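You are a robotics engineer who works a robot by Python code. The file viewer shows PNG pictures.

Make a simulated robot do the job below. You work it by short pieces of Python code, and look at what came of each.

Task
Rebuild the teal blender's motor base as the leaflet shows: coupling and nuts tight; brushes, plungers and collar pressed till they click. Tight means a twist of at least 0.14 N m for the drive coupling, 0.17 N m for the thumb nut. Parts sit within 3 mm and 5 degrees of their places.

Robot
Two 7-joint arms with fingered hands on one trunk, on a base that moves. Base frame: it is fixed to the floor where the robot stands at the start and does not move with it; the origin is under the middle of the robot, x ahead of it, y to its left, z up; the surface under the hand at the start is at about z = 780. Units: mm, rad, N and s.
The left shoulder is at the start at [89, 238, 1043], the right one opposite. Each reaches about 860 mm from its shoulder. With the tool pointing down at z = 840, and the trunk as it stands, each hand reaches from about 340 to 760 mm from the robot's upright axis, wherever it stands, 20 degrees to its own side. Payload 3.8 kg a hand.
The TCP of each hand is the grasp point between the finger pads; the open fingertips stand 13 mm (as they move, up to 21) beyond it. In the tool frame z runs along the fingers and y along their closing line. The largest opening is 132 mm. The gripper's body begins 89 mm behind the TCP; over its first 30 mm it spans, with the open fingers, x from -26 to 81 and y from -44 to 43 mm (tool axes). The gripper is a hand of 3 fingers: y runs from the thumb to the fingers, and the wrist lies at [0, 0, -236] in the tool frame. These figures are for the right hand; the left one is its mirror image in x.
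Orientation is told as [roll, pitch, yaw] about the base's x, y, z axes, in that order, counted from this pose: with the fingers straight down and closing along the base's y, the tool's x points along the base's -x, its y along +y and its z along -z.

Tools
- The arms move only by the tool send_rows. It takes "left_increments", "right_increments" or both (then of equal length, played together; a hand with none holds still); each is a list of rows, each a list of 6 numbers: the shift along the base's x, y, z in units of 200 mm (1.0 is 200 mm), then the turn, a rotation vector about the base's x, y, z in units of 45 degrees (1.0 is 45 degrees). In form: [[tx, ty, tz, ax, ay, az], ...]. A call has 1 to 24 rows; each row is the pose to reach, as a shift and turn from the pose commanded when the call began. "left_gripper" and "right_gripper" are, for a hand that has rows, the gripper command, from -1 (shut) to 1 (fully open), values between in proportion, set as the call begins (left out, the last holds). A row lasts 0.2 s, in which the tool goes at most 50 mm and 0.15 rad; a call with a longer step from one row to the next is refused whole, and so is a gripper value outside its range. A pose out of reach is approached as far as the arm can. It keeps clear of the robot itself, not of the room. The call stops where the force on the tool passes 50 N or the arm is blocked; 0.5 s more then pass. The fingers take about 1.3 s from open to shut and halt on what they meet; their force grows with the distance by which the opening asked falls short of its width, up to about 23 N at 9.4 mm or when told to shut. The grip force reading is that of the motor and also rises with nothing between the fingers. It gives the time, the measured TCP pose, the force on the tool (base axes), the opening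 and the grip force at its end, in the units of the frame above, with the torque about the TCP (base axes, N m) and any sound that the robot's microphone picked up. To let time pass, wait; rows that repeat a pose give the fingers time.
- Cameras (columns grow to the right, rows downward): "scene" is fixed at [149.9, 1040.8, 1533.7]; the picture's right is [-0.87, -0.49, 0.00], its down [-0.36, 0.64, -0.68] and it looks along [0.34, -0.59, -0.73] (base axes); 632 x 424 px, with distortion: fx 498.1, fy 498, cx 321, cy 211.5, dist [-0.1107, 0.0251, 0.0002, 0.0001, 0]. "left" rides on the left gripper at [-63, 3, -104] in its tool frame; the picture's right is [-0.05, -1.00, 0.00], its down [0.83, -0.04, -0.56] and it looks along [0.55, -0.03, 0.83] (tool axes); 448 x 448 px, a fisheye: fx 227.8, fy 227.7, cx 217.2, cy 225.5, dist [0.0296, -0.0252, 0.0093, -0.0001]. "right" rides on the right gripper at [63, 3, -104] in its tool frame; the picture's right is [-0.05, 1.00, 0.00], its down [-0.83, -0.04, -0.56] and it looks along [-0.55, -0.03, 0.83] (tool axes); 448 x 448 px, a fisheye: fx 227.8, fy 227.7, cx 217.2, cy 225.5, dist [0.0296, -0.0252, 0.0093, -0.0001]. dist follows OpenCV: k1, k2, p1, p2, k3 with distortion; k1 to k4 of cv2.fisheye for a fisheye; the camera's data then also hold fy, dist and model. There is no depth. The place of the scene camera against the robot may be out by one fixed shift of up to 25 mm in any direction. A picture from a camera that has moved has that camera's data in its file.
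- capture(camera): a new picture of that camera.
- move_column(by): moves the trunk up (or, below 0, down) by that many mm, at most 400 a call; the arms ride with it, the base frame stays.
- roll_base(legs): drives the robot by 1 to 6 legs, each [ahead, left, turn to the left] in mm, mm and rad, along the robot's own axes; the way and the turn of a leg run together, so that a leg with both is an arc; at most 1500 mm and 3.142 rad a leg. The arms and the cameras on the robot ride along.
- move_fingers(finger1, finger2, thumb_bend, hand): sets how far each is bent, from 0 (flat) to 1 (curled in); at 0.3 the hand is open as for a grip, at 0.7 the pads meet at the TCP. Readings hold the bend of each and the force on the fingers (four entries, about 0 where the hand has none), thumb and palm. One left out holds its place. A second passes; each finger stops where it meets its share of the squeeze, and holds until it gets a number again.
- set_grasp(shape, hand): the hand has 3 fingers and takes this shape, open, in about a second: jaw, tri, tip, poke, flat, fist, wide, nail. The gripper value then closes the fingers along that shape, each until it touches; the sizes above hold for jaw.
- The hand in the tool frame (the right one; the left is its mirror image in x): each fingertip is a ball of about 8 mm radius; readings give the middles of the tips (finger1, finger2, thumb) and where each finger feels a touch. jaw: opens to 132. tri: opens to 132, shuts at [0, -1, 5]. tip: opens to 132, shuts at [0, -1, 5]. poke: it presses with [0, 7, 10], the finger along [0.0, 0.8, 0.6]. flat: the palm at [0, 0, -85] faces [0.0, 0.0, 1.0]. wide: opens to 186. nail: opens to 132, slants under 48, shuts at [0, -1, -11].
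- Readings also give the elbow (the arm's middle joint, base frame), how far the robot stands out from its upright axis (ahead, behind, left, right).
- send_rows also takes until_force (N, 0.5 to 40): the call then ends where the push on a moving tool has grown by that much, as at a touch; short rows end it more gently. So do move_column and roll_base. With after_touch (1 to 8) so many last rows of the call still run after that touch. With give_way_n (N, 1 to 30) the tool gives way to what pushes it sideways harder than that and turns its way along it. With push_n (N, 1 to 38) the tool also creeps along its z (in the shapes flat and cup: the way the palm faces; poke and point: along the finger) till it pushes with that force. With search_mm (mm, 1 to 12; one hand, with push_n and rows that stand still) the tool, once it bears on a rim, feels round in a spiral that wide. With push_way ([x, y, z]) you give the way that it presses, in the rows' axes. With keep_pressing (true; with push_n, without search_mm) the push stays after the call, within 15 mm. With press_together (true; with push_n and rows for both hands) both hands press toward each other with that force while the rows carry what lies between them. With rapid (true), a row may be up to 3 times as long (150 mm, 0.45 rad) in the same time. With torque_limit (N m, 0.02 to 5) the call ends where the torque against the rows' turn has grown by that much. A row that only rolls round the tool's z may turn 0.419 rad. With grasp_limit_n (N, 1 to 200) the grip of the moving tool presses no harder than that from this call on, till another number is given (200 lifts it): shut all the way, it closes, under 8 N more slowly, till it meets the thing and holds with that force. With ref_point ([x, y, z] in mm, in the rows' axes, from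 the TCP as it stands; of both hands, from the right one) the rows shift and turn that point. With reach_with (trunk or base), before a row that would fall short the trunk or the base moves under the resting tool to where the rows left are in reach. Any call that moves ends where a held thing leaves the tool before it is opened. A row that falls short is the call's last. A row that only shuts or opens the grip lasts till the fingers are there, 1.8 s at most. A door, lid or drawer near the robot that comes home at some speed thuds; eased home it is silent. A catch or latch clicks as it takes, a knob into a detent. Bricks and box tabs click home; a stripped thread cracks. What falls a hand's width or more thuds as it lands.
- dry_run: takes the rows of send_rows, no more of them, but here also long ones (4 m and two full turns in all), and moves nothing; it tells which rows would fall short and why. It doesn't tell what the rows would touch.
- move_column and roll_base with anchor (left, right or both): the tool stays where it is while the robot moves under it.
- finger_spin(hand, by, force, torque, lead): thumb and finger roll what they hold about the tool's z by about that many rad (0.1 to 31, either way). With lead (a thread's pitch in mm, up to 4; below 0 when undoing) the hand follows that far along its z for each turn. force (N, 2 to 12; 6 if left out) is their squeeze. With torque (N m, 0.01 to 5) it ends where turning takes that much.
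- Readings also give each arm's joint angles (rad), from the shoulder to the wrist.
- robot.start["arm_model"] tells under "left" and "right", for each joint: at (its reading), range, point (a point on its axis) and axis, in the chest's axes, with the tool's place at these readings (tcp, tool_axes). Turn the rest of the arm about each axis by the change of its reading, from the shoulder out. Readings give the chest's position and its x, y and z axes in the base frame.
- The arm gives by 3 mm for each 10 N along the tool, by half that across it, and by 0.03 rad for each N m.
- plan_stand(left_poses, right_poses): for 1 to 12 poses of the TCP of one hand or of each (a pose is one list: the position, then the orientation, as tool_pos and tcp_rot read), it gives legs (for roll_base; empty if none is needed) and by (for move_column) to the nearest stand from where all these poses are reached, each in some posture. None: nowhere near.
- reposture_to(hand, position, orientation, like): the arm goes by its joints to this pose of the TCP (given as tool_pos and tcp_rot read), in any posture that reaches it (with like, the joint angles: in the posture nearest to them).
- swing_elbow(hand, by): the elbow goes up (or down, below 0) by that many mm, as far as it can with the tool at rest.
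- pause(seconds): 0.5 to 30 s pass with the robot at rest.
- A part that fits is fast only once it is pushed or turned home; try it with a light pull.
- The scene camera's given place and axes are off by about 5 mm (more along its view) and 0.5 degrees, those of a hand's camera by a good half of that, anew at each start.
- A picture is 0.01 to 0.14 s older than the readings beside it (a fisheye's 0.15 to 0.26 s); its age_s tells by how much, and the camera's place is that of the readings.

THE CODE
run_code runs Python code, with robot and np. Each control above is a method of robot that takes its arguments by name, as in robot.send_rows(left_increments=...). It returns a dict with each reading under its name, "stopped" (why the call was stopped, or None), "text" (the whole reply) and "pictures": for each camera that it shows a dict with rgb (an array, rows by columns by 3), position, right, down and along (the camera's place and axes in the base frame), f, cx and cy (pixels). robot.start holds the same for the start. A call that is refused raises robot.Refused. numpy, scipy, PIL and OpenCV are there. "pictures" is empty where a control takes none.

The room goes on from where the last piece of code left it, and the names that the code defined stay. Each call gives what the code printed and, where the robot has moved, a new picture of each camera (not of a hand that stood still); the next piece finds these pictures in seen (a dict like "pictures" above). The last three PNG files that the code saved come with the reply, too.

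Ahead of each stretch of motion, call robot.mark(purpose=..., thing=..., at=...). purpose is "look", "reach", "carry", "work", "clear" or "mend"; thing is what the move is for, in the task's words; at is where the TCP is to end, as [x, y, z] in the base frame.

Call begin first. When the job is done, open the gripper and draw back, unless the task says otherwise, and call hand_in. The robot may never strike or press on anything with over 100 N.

Request:
begin()

```text
The code runs in /workdir/runs/start0.
time_s: 0.0
left_tool_pos: [294.7, 325.0, 1032.1]
left_tcp_rot: [-0.001, 0.0, 0.001]
left_wrist_force: [0.2, 1.0, 0.7]
left_moment: [-0.03, -0.02, 0.02]
left_finger_gap: 131.8
left_grip_force: 0.0
left_shape: jaw
left_bend: [0.3, 0.3, 0.3]
left_finger forces: [0.0, 0.0, 0.0, 0.0, 0.1, 0.0]
left_fingertips: [[-11.8, 73.7, 4.9], [12.0, 74.6, 4.7], [0.8, -75.1, 4.1]]
left_joint angles: [1.337, 2.251, -0.262, 2.262, -0.761, 1.676, -0.819]
left_elbow: [67.9, 510.2, 1215.0]
right_tool_pos: [371.6, 0.3, 1067.7]
right_tcp_rot: [0.001, 0.0, -0.001]
right_wrist_force: [0.3, -0.3, -0.7]
right_moment: [0.02, -0.01, -0.02]
right_finger_gap: 132.0
right_grip_force: 0.1
right_shape: jaw
right_bend: [0.3, 0.3, 0.3]
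right_finger forces: [0.0, 0.1, 0.1, 0.0, 0.1, 0.1]
right_fingertips: [[12.6, 73.8, 4.9], [-12.4, 74.1, 5.2], [0.0, -75.1, 3.8]]
right_joint angles: [2.307, 0.688, -0.859, 1.775, 2.002, -2.011, 0.199]
right_elbow: [398.1, -264.5, 1165.1]
trunk travel left (down, up): [-350.0, 132.0]
robot x, y, heading: [-2.2, 2.8, 0.0]
stands out: [464.0, 280.0, 591.0, 327.0]
chest position: [46.4, -1.1, 1050.1]
chest axes: [[0.874, 0.0, -0.4859], [0.0, 1.0, 0.0], [0.4859, 0.0, 0.874]]
at 0 s; pictures: scene, right, left
```

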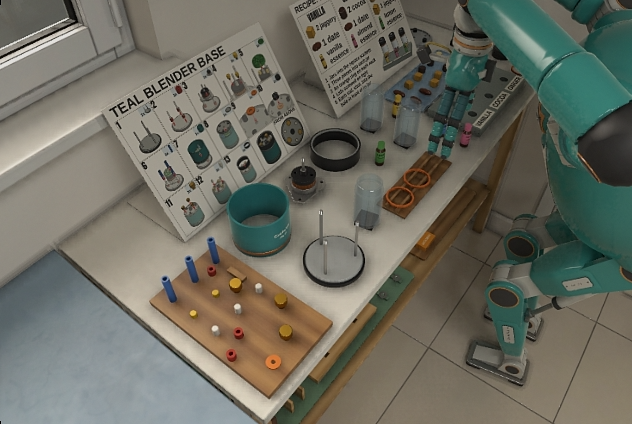

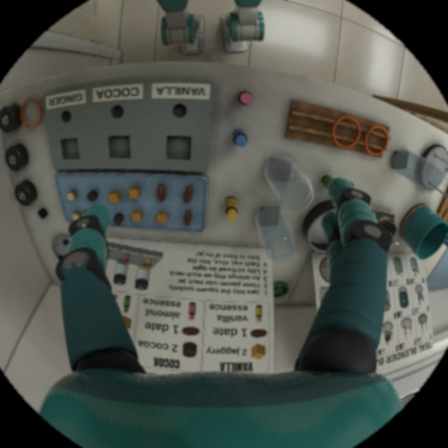

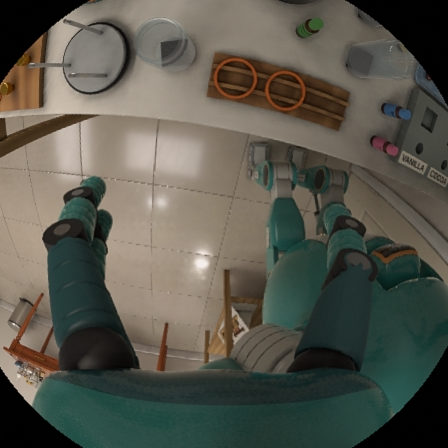

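```python
import cv2, os, json
from PIL import Image
print(os.getcwd(), os.listdir('.'))
print({k:(v if k not in('pictures','text') else None) for k,v in robot.start.items()})
for n,p in robot.start['pictures'].items():
    print(n,{k:v for k,v in p.items() if k!='rgb'}, p['rgb'].shape)
def crop(p,x0,y0,x1,y1,s,name):
    im=p['rgb'][y0:y1,x0:x1]
    im=cv2.resize(im,None,fx=s,fy=s,interpolation=cv2.INTER_CUBIC)
    Image.fromarray(im).save(name)
S0=robot.start['pictures']
crop(S0['scene'],95,15,325,250,5,'a.png')
crop(S0['scene'],140,120,400,400,4,'b.png')
```

```text
/workdir/runs/start0 ['now.json', '.link', '.new', '.mark', '.shown', 'printed.txt', 'pics']
{'stopped': None, 'text': None, 'time_s': 0.0, 'left_tool_pos': [294.7, 325.0, 1032.1], 'left_tcp_rot': [-0.001, 0.0, 0.001], 'left_wrist_force': [0.2, 1.0, 0.7], 'left_moment': [-0.03, -0.02, 0.02], 'left_finger_gap': 131.8, 'left_grip_force': 0.0, 'left_shape': 'jaw', 'left_bend': [0.3, 0.3, 0.3], 'left_finger forces': [0.0, 0.0, 0.0, 0.0, 0.1, 0.0], 'left_fingertips': [[-11.8, 73.7, 4.9], [12.0, 74.6, 4.7], [0.8, -75.1, 4.1]], 'left_joint angles': [1.337, 2.251, -0.262, 2.262, -0.761, 1.676, -0.819], 'left_elbow': [67.9, 510.2, 1215.0], 'right_tool_pos': [371.6, 0.3, 1067.7], 'right_tcp_rot': [0.001, 0.0, -0.001], 'right_wrist_force': [0.3, -0.3, -0.7], 'right_moment': [0.02, -0.01, -0.02], 'right_finger_gap': 132.0, 'right_grip_force': 0.1, 'right_shape': 'jaw', 'right_bend': [0.3, 0.3, 0.3], 'right_finger forces': [0.0, 0.1, 0.1, 0.0, 0.1, 0.1], 'right_fingertips': [[12.6, 73.8, 4.9], [-12.4, 74.1, 5.2], [0.0, -75.1, 3.8]], 'right_joint angles': [2.307, 0.688, -0.859, 1.775, 2.002, -2.011, 0.199], 'right_elbow': [398.1, -264.5, 1165.1], 'trunk travel left (down, up)': [-350.0, 132.0], 'robot x, y, heading': [-2.2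, 2.8, 0.0], 'stands out': [464.0, 280.0, 591.0, 327.0], 'chest position': [46.4, -1.1, 1050.1], 'chest axes': [[0.874, 0.0, -0.4859], [0.0, 1.0, 0.0], [0.4859, 0.0, 0.874]], 'pictures': None, 'arm_model': {'left': {'at': [1.33622, 2.2513, -0.26215, 2.26247, -0.76166, 1.67552, -0.81786], 'range': [[-1.15192, 2.96706], [-0.40143, 2.56563], [-2.56563, 2.56563], [0.03491, 2.51327], [-2.86234, 2.86234], [-2.00713, 2.00713], [-3.00197, 3.00197]], 'point': [[20.0, 173.9, 0.0], [39.8, 238.3, 15.0], [4.9, 321.6, 49.5], [-63.0, 511.0, 155.8], [-7.0, 462.7, 222.7], [111.1, 325.2, 312.6], [137.8, 325.1, 264.5]], 'axis': [[0.0, -0.9553, -0.2955], [0.2325, -0.2874, 0.9292], [0.3612, -0.8615, -0.3569], [0.8119, 0.4788, -0.334], [-0.5836, 0.6798, -0.4442], [0.5975, 0.7299, 0.332], [-0.4859, 0.0002, 0.874]], 'slides': [False, False, False, False, False, False, False], 'tcp': [225.9, 325.1, 106.0], 'tool_axes': [[-0.874, -0.0003, -0.4859], [-0.0002, 1.0, -0.0003], [0.4859, -0.0002, -0.874]]}, 'right': {'at': [2.30733, 0.68766, -0.85853, 1.77587, 2.00172, -2.0101, 0.19879], 'range': [[-1.15192, 2.96706], [-0.40143, 2.56563], [-2.56563, 2.56563], [0.03491, 2.51327], [-2.86234, 2.86234], [-2.00713, 2.00713], [-3.00197, 3.00197]], 'point': [[20.0, -173.9, 0.0], [35.1, -232.8, 32.6], [101.5, -250.0, 100.8], [249.5, -264.3, 273.1], [233.6, -179.7, 323.4], [160.3, -0.2, 381.3], [187.1, -0.1, 333.3]], 'axis': [[0.0, -0.9553, 0.2955], [0.6717, -0.2189, -0.7078], [0.6859, -0.1774, 0.7058], [-0.6914, -0.4614, 0.556], [-0.3619, 0.8872, 0.2862], [0.8569, 0.1958, 0.4769], [0.4861, 0.0009, -0.8739]], 'slides': [False, False, False, False, False, False, False], 'tcp': [275.2, 0.0, 174.8], 'tool_axes': [[-0.8739, 0.0018, -0.4861], [0.0012, 1.0, 0.0017], [0.4861, 0.0009, -0.8739]]}}}
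scene {'position': array([ 149.9, 1040.8, 1533.7]), 'right': array([-0.8698, -0.4934,  0.    ]), 'down': array([-0.3615,  0.6374, -0.6805]), 'along': array([ 0.3357, -0.5919, -0.7328]), 'f': 498.1, 'cx': 321.0, 'cy': 211.5, 'fy': 498.0, 'dist': array([-1.107e-01,  2.510e-02,  2.000e-04,  1.000e-04,  0.000e+00]), 'model': 'radial', 'age_s': 0.037} (424, 632, 3)
right {'position': array([ 309.4,    3.9, 1171.8]), 'right': array([5.250e-02, 9.987e-01, 8.000e-04]), 'down': array([ 0.83  , -0.044 ,  0.5561]), 'along': array([ 0.5554, -0.0285, -0.8311]), 'f': 227.8, 'cx': 217.2, 'cy': 225.5, 'fy': 227.7, 'dist': array([ 0.0296, -0.0252,  0.0093, -0.0001]), 'model': 'fisheye', 'age_s': 0.182} (448, 448, 3)
left {'position': array([ 357.7,  328.8, 1136.9]), 'right': array([ 5.160e-02, -9.986e-01,  3.000e-04]), 'down': array([-0.8312, -0.0428,  0.5544]), 'along': array([-0.5536, -0.0288, -0.8322]), 'f': 227.8, 'cx': 217.2, 'cy': 225.5, 'fy': 227.7, 'dist': array([ 0.0296, -0.0252,  0.0093, -0.0001]), 'model': 'fisheye', 'age_s': 0.229} (448, 448, 3)
at 0 s; pictures: a.png, b.png
```

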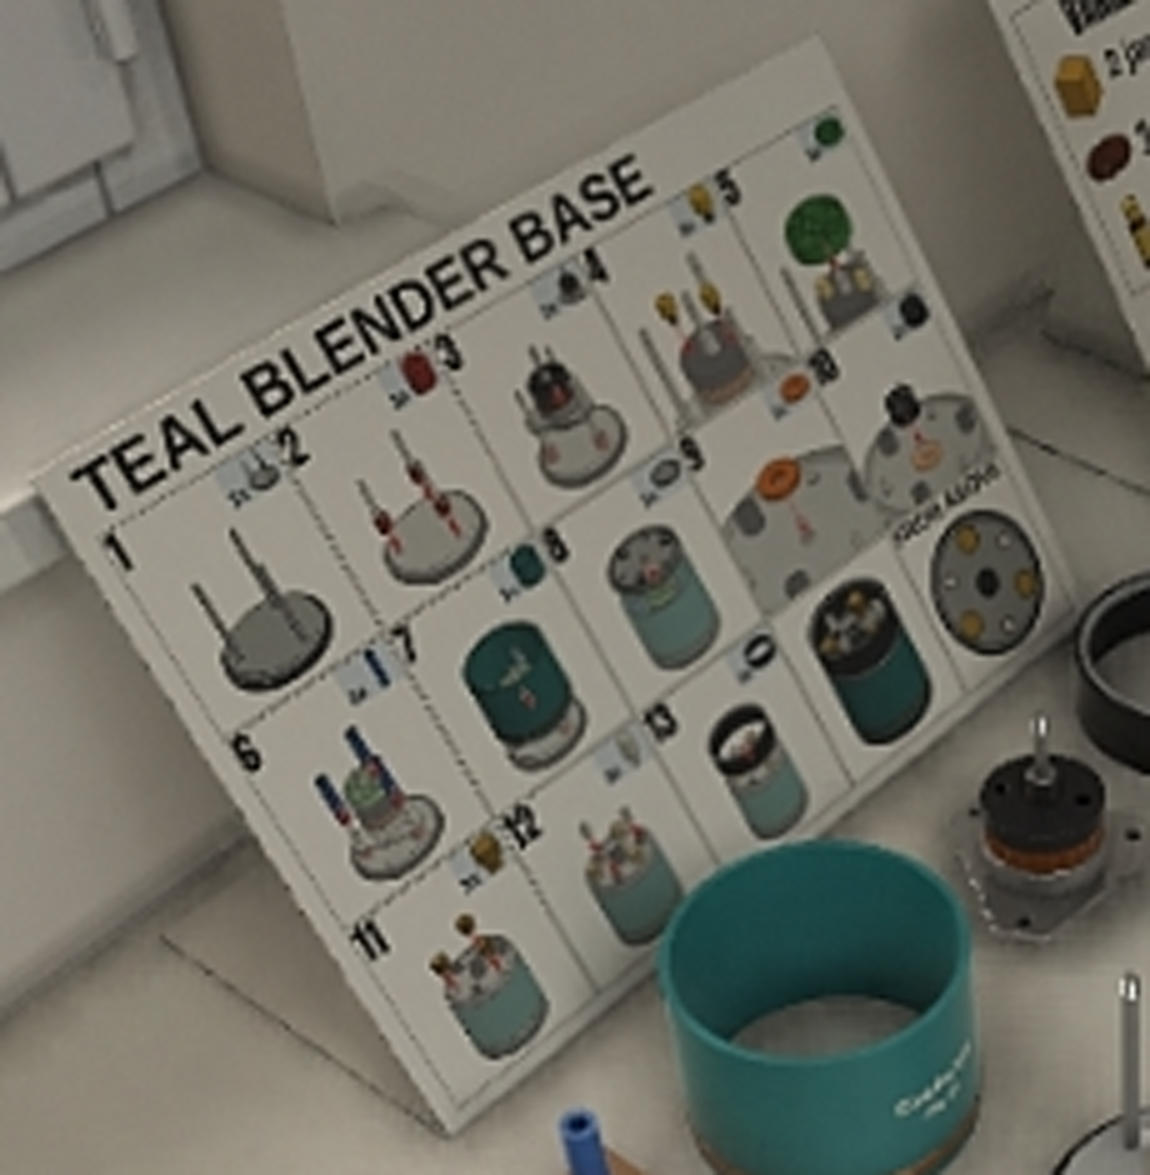

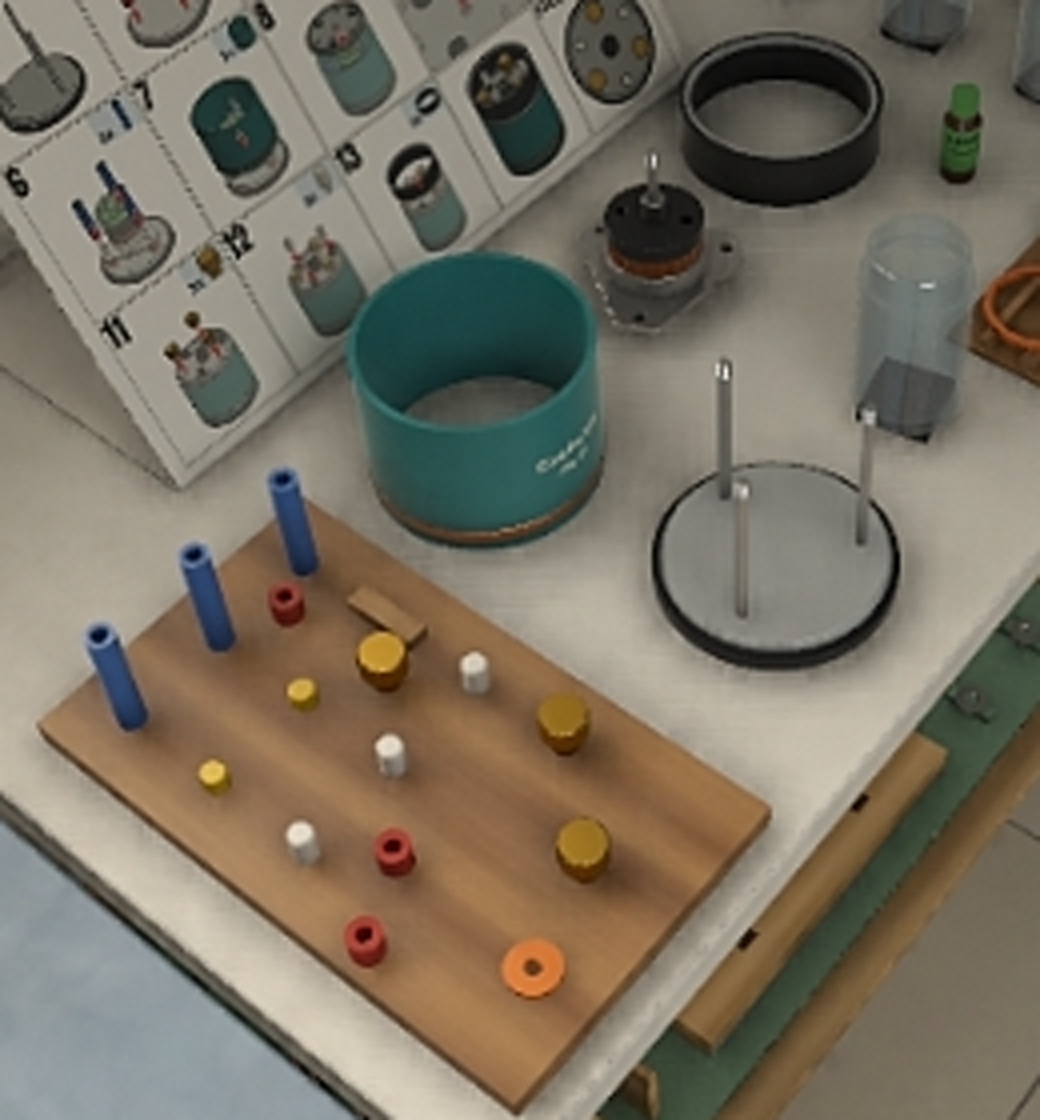

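```python
from scipy.spatial.transform import Rotation as Rot
from scipy.optimize import least_squares
def Kd(p):
    return np.array([[p['f'],0,p['cx']],[0,p.get('fy',p['f']),p['cy']],[0,0,1.]]), np.array(p['dist'],float)
def Rc(p): 
    M=np.array([p['right'],p['down'],p['along']],float)
    u,s,vt=np.linalg.svd(M); return u@vt
def proj(p,P):
    P=np.atleast_2d(np.array(P,float)); sh=P.shape[:-1]
    c=(P.reshape(-1,3)-p['position'])@Rc(p).T
    K,d=Kd(p)
    if p['model']=='fisheye':
        r=np.hypot(c[:,0],c[:,1])+1e-12; th=np.arctan2(r,c[:,2])
        td=th*(1+d[0]*th**2+d[1]*th**4+d[2]*th**6+d[3]*th**8)
        x=td*c[:,0]/r; y=td*c[:,1]/r
    else:
        a=c[:,0]/c[:,2]; b=c[:,1]/c[:,2]; r2=a*a+b*b
        k=1+d[0]*r2+d[1]*r2**2+d[4]*r2**3
        x=a*k+2*d[2]*a*b+d[3]*(r2+2*a*a); y=b*k+d[2]*(r2+2*b*b)+2*d[3]*a*b
    return np.stack([K[0,0]*x+K[0,2],K[1,1]*y+K[1,2]],-1).reshape(*sh,2)
def ray(p,uv):
    uv=np.atleast_2d(np.array(uv,float)); K,d=Kd(p)
    if p['model']=='fisheye':
        x=(uv[:,0]-K[0,2])/K[0,0]; y=(uv[:,1]-K[1,2])/K[1,1]; td=np.hypot(x,y)+1e-12; th=td.copy()
        for i in range(20):
            th=td/(1+d[0]*th**2+d[1]*th**4+d[2]*th**6+d[3]*th**8)
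        c=np.stack([np.sin(th)*x/td,np.sin(th)*y/td,np.cos(th)],-1)
    else:
        n=cv2.undistortPoints(uv.reshape(-1,1,2),K,d).reshape(-1,2)
        c=np.c_[n,np.ones(len(n))]; c/=np.linalg.norm(c,axis=1)[:,None]
    return c@Rc(p)
def onz(p,uv,z):
    r=ray(p,uv); t=(z-p['position'][2])/r[:,2]
    return p['position']+r*t[:,None]
def tri(obs):
    A=np.zeros((3,3));b=np.zeros(3)
    for p,uv in obs:
        r=ray(p,uv)[0]; M=np.eye(3)-np.outer(r,r); A+=M; b+=M@p['position']
    X=np.linalg.solve(A,b)
    return X,[np.round(proj(p,X)[0]-uv,1) for p,uv in obs]
def ortho(p,x0,x1,y0,y1,z,s,name=None,grid=50):
    # picture: up = +x, left = +y
    xs=np.arange(x1,x0,-1/s); ys=np.arange(y1,y0,-1/s)
    X,Y=np.meshgrid(xs,ys,indexing='ij')
    uv=proj(p,np.stack([X,Y,np.full_like(X,z)],-1)).astype(np.float32)
    im=cv2.remap(p['rgb'],uv[...,0],uv[...,1],cv2.INTER_CUBIC)
    if grid:
        for gx in np.arange(np.ceil(x0/grid)*grid,x1,grid):
            r=int(round((x1-gx)*s)); cv2.putText(im,str(int(gx)),(2,r),0,0.4,(255,255,0),1)
            for gy in np.arange(np.ceil(y0/grid)*grid,y1,grid):
                c=int(round((y1-gy)*s)); cv2.drawMarker(im,(c,r),(255,255,0),cv2.MARKER_CROSS,5,1)
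        for gy in np.arange(np.ceil(y0/grid)*grid,y1,grid):
            c=int(round((y1-gy)*s)); cv2.putText(im,str(int(gy)),(c,12),0,0.4,(255,255,0),1)
    if name: Image.fromarray(im).save(name)
    return im
np.set_printoptions(precision=2,suppress=True,linewidth=150)
ortho(S0['scene'],200,850,-450,900,780,1.0,'a.png')
ortho(S0['right'],200,850,-550,700,780,1.1,'b.png')
crop(S0['right'],0,50,448,380,3,'c.png')
```

```text
at 0 s; pictures: a.png, b.png, c.png
```

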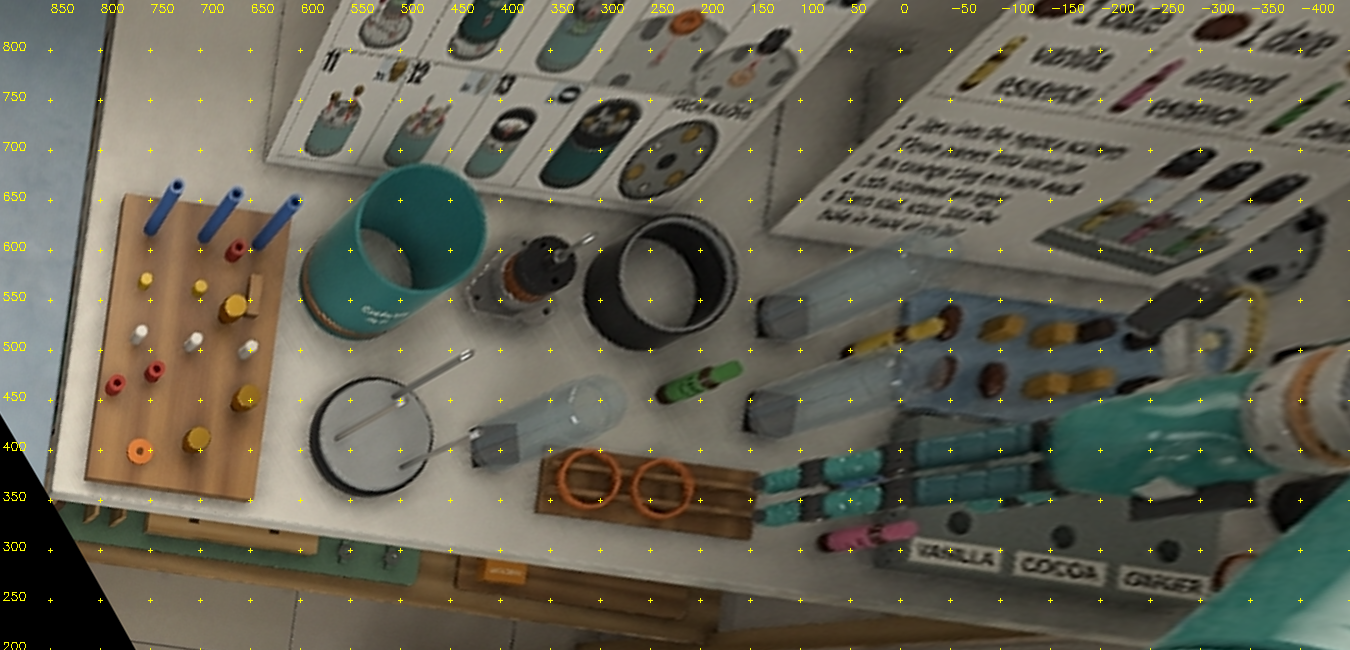

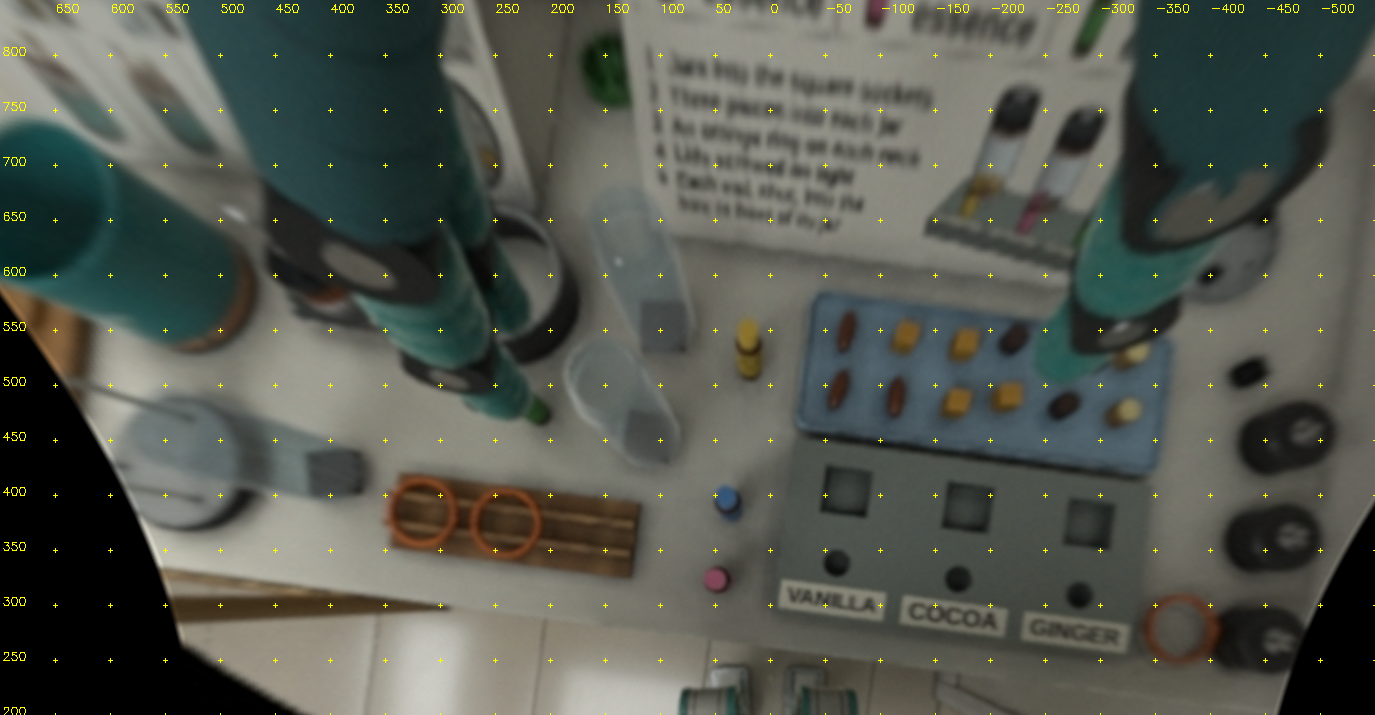

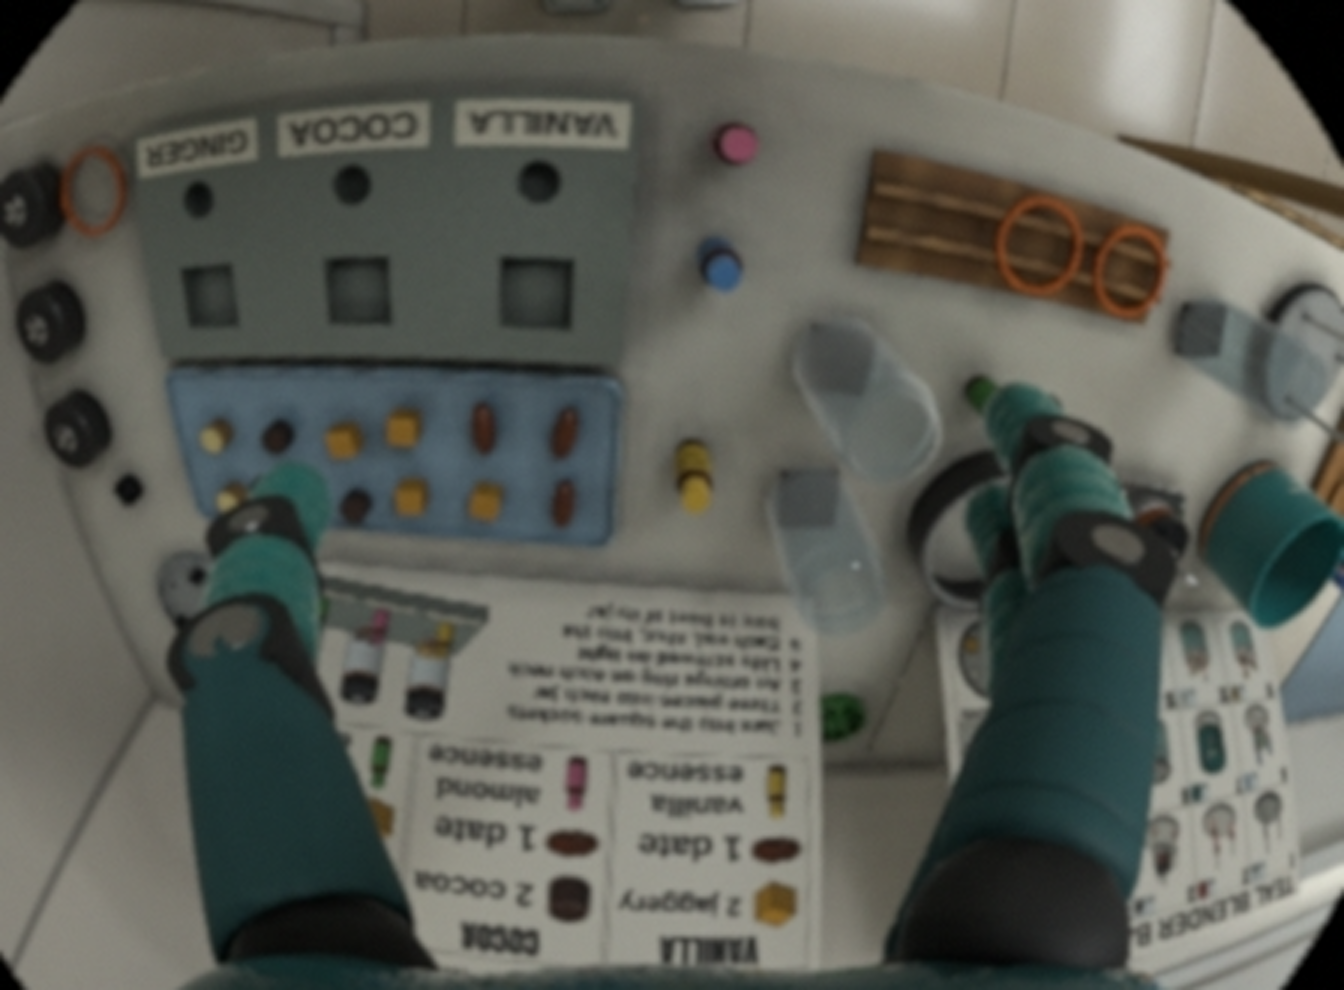

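```python
ortho(S0['left'],250,600,-50,750,780,1.8,'a.png')
ortho(S0['right'],250,600,-50,750,780,1.8,'b.png')
ortho(S0['scene'],250,600,-50,750,780,1.8,'c.png')
```

```text
at 0 s; pictures: a.png, b.png, c.png
```

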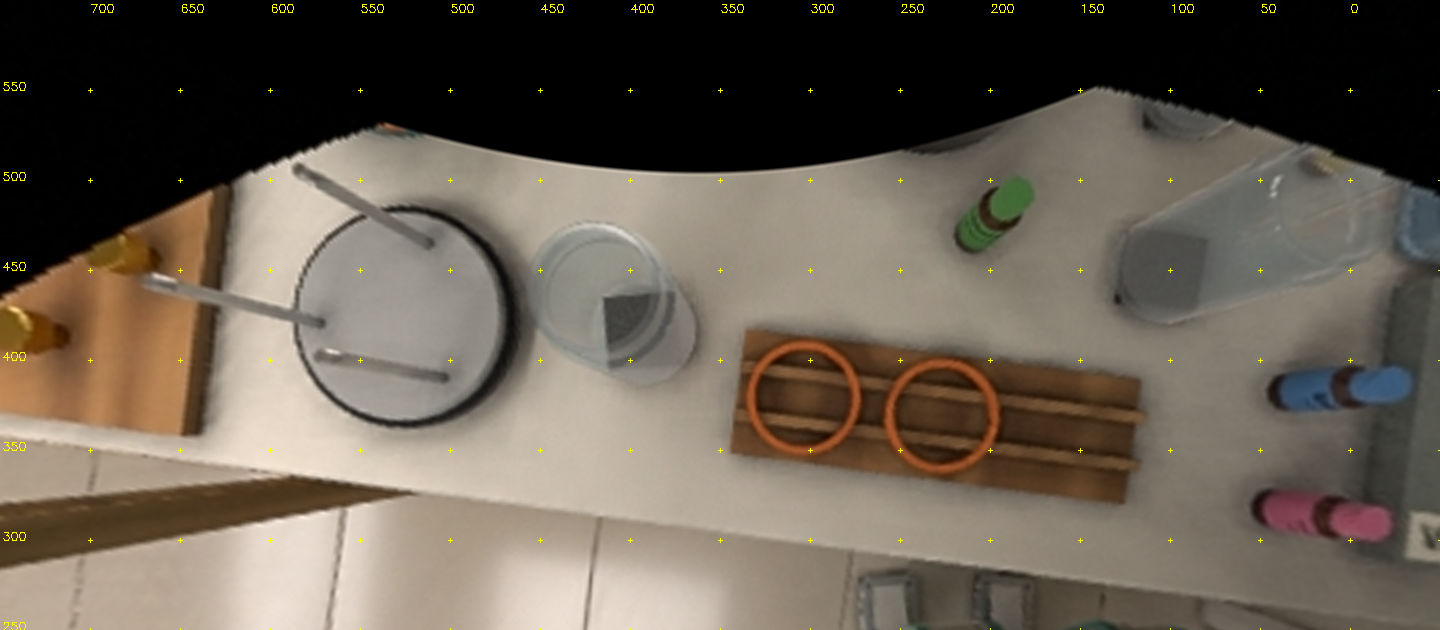

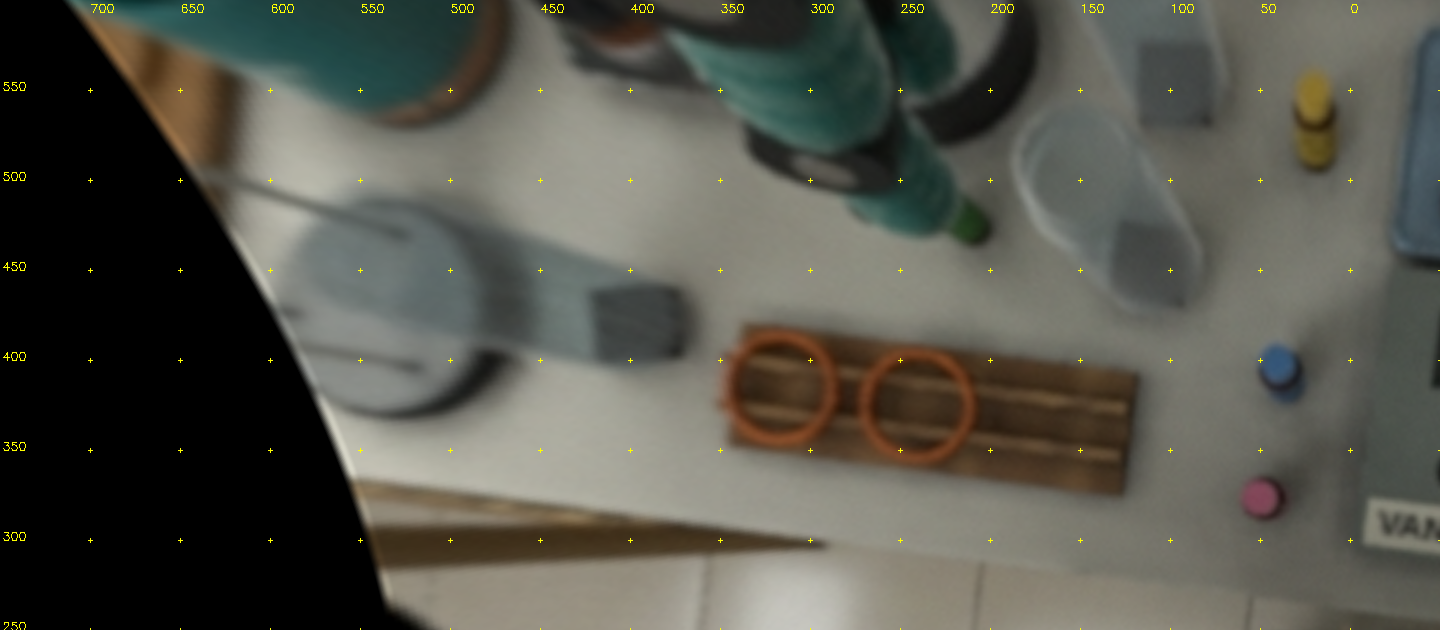

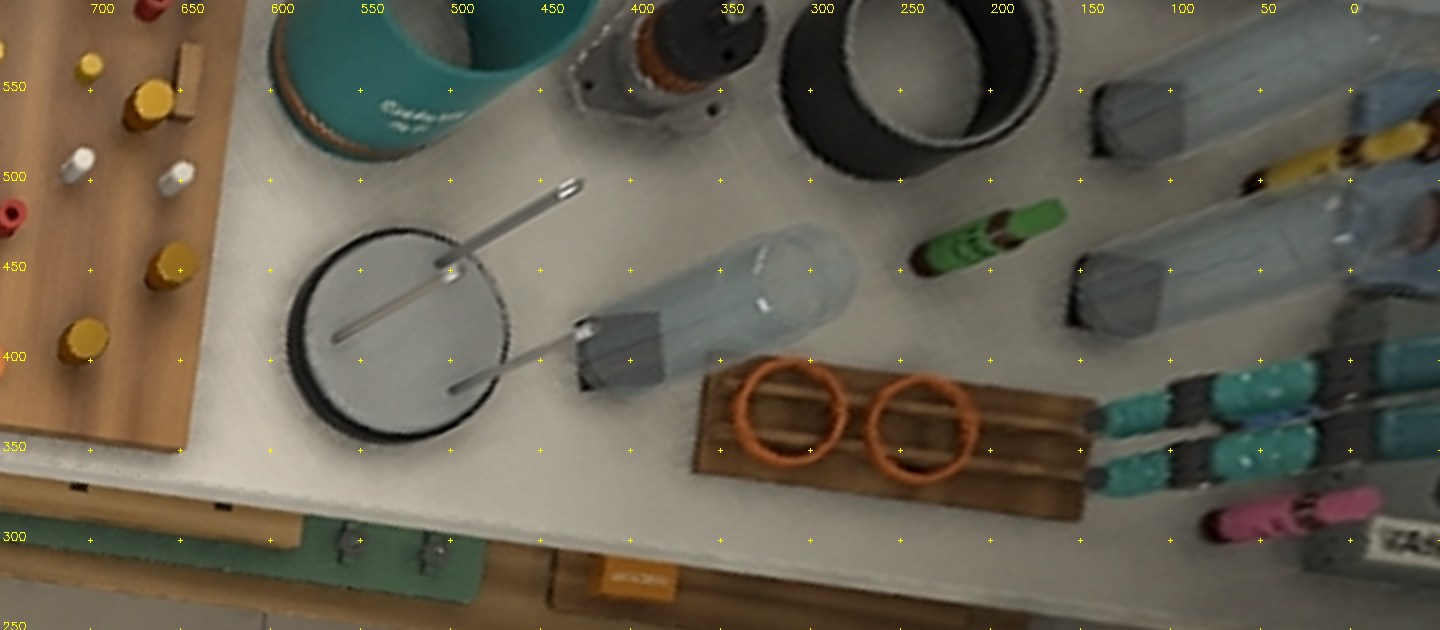

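```python
def o2px(p,c,r,x1=600,y1=750,s=1.8,z=780): return proj(p,[x1-r/s,y1-c/s,z])[0]
pts={'r1':dict(left=(1140,379),right=(1139,371),scene=(1092,398)),
'r2':dict(left=(1124,502),right=(1122,494),scene=(1081,520)),
'r3':dict(left=(731,452),right=(730,445),scene=(694,472)),
'r4':dict(left=(746,329),right=(742,325),scene=(708,352)),
'o1':dict(left=(804,397),right=(781,389),scene=(790,410)),
'o2':dict(left=(942,415),right=(917,405),scene=(922,428)),
'Ab':dict(left=(431,244),right=(405,236),scene=(442,265)),
'Bb':dict(left=(323,323),right=(297,314),scene=(336,341)),
'Cb':dict(left=(446,377),right=(420,368),scene=(452,391)),
'At':dict(left=(299,169),scene=(577,185)),
'Bt':dict(left=(147,280),scene=(456,272)),
'Ct':dict(left=(319,356),scene=(586,328)),
'n1':dict(left=(10,330),scene=(87,338)),
}
obs={k:{c:o2px(S0[c],*v[c]) for c in v} for k,v in pts.items()}
def adj(p,d):
    q=dict(p); R=Rot.from_rotvec(d[3:6]).as_matrix()
    q['position']=p['position']+d[:3]
    for k in('right','down','along'): q[k]=R@p[k]
    return q
names=list(obs); cams=['left','right','scene']
X0=np.array([tri([(S0[c],obs[k][c]) for c in obs[k]])[0] for k in names])
def res(v):
    C={c:adj(S0[c],v[6*i:6*i+6]) for i,c in enumerate(cams)}; X=v[18:].reshape(-1,3); r=[]
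    for k,x in zip(names,X):
        for c in obs[k]: r+=list((proj(C[c],x)[0]-obs[k][c])/0.5)
    r+=list(v[0:3]/1.7)+list(v[3:6]/0.003)+list(v[6:9]/1.7)+list(v[9:12]/0.003)+list(v[12:15]/15)+list(v[15:18]/0.006)
    return np.array(r)
sol=least_squares(res,np.r_[np.zeros(18),X0.ravel()],x_scale=np.r_[np.tile([1,1,1,.002,.002,.002],3),np.ones(X0.size)])
v=sol.x
for i,c in enumerate(cams): print(c,v[6*i:6*i+3],np.degrees(v[6*i+3:6*i+6]))
for k,x in zip(names,v[18:].reshape(-1,3)): print(k,x)
print(np.sqrt(np.mean(sol.fun**2)))
DS=v[12:18].copy()
SC0=adj(S0['scene'],DS)
```

```text
left [ 1.24 -0.02 -0.38] [-0.02 -0.02  0.07]
right [-1.3   0.13  0.24] [ 0.03  0.08 -0.01]
scene [ 4.57 -8.82 11.29] [-0.09 -0.27  0.06]
r1 [391.57 117.35 780.77]
r2 [323.17 126.51 782.11]
r3 [350.28 343.73 781.36]
r4 [417.7  335.78 782.06]
o1 [379.75 304.24 796.01]
o2 [370.42 231.23 796.39]
Ab [459.09 499.69 800.3 ]
Bb [417.84 557.19 799.09]
Cb [389.88 492.93 798.6 ]
At [459.27 501.71 894.54]
Bt [417.53 559.57 893.76]
Ct [389.78 495.87 892.32]
n1 [412.16 702.3  816.04]
0.3773579328360623
at 0 s; pictures: none, as the robot has not moved
```

```python
def cap(cam,n=1):
    acc=None
    for i in range(n):
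        r=robot.capture(camera=cam); p=r['pictures'][cam]
        acc=p['rgb'].astype(np.float32) if acc is None else acc+p['rgb']
    q=dict(p); q['rgb']=np.clip(acc/n+0.5,0,255).astype(np.uint8); q['flt']=acc/n
    return q
s1=cap('scene',6)
print(np.abs(s1['flt']-S0['scene']['rgb']).mean())
SC=adj(s1,DS)
def rectify(p,corners,W,H):
    # corners TL,TR,BR,BL in pixels
    rs=ray(p,corners); c=rs@Rc(p).T
    n=rs.mean(0); n/=np.linalg.norm(n); a=np.cross(n,[0,0,1.]); a/=np.linalg.norm(a); b=np.cross(n,a)
    B=np.array([a,b,n]); c=rs@B.T; c=c[:,:2]/c[:,2:]
    Hm=cv2.getPerspectiveTransform(np.float32([[0,0],[W,0],[W,H],[0,H]]),np.float32(c))
    u,v=np.meshgrid(np.arange(W),np.arange(H)); q=np.stack([u,v,np.ones_like(u)],-1)@Hm.T
    q=q/q[...,2:]; uv=proj(p,p['position']+100*q@B).astype(np.float32)
    return cv2.remap(p['rgb'],uv[...,0],uv[...,1],cv2.INTER_LANCZOS4)
cs=np.array([[33,480],[818,33],[1095,640],[452,1135]])/5+[95,15]-0.4
im=rectify(s1,cs,2000,1500)
im=np.clip(im.astype(float)*1.45,0,255).astype(np.uint8)
Image.fromarray(im[150:650]).save('a.png');Image.fromarray(im[600:1080]).save('b.png');Image.fromarray(im[1020:]).save('c.png')
```

```text
0.6584006
at 0 s; pictures: a.png, b.png, c.png
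```

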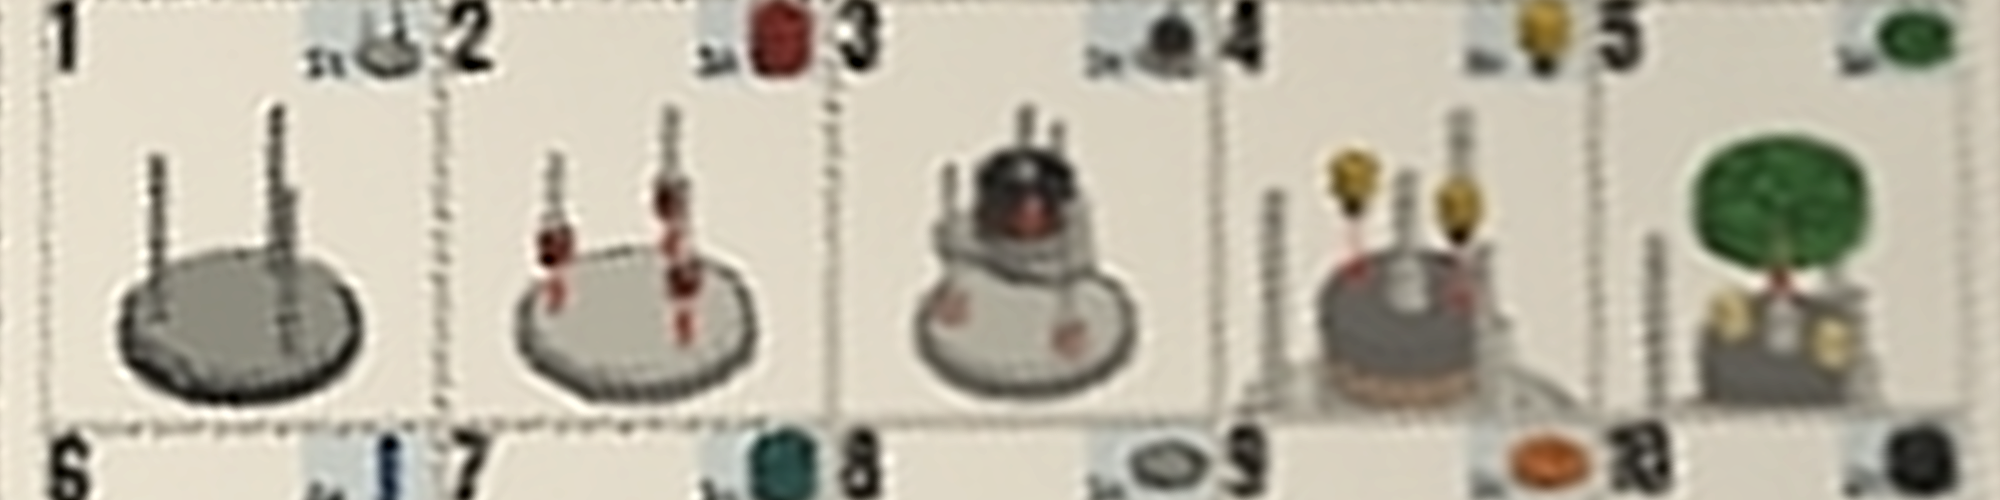

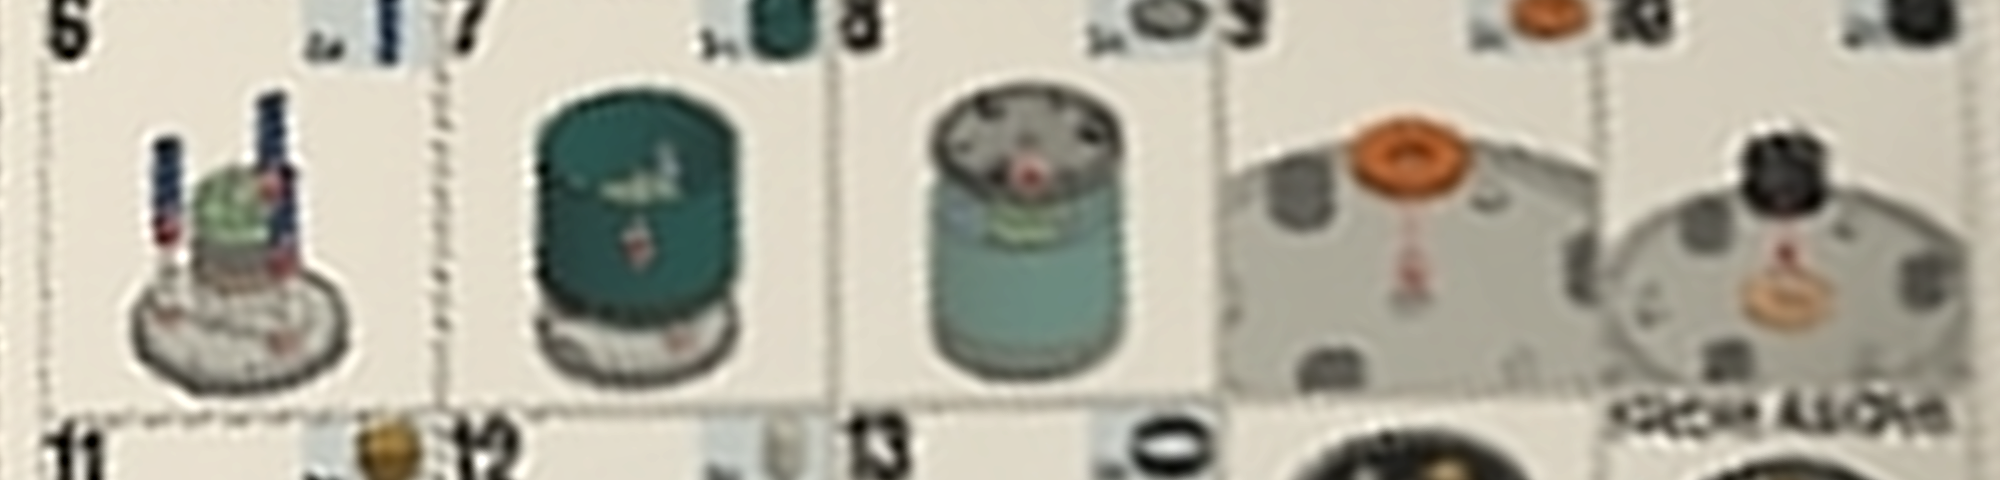

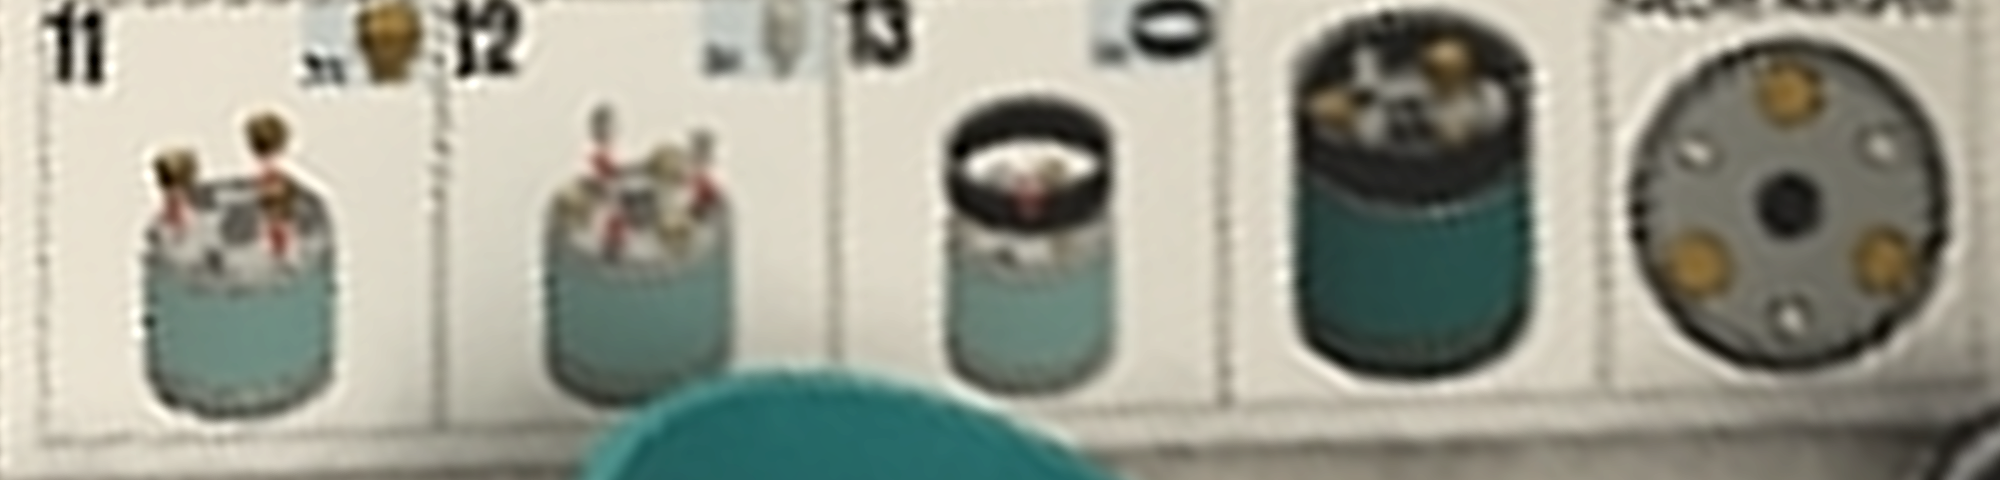

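```python
def crop(p,x0,y0,x1,y1,s,name=None,gain=1.0,gam=1.0,tick=10,marks=None):
    im=p['rgb'][y0:y1,x0:x1].astype(np.float32) if 'flt' not in p else p['flt'][y0:y1,x0:x1]
    im=cv2.resize(im,None,fx=s,fy=s,interpolation=cv2.INTER_CUBIC)
    im=np.clip(255*(np.clip(im*gain,0,255)/255)**gam,0,255).astype(np.uint8).copy()
    if tick:
        for u in range(int(np.ceil(x0/tick)*tick),x1,tick):
            c=int((u-x0+0.5)*s); cv2.line(im,(c,0),(c,5),(255,255,0),1); cv2.putText(im,str(u),(c-12,17),0,0.4,(255,255,0),1)
        for u in range(int(np.ceil(y0/tick)*tick),y1,tick):
            c=int((u-y0+0.5)*s); cv2.line(im,(0,c),(5,c),(255,255,0),1); cv2.putText(im,str(u),(7,c+4),0,0.4,(255,255,0),1)
    if marks is not None:
        for m in np.atleast_2d(marks):
            cv2.circle(im,(int(round(((m[0]-x0+0.5)*s-0.5)*8)),int(round(((m[1]-y0+0.5)*s-0.5)*8))),8,(255,0,255),-1,cv2.LINE_AA,3)
    if name: Image.fromarray(im).save(name)
    return im
crop(SC,150,225,310,380,8,'a.png',gain=1.3)
crop(SC,220,120,375,295,7,'b.png',gain=1.3,gam=0.8)
crop(SC,380,10,500,130,8,'c.png',gain=1.5,gam=0.8)
```

```text
at 0 s; pictures: a.png, b.png, c.png
```

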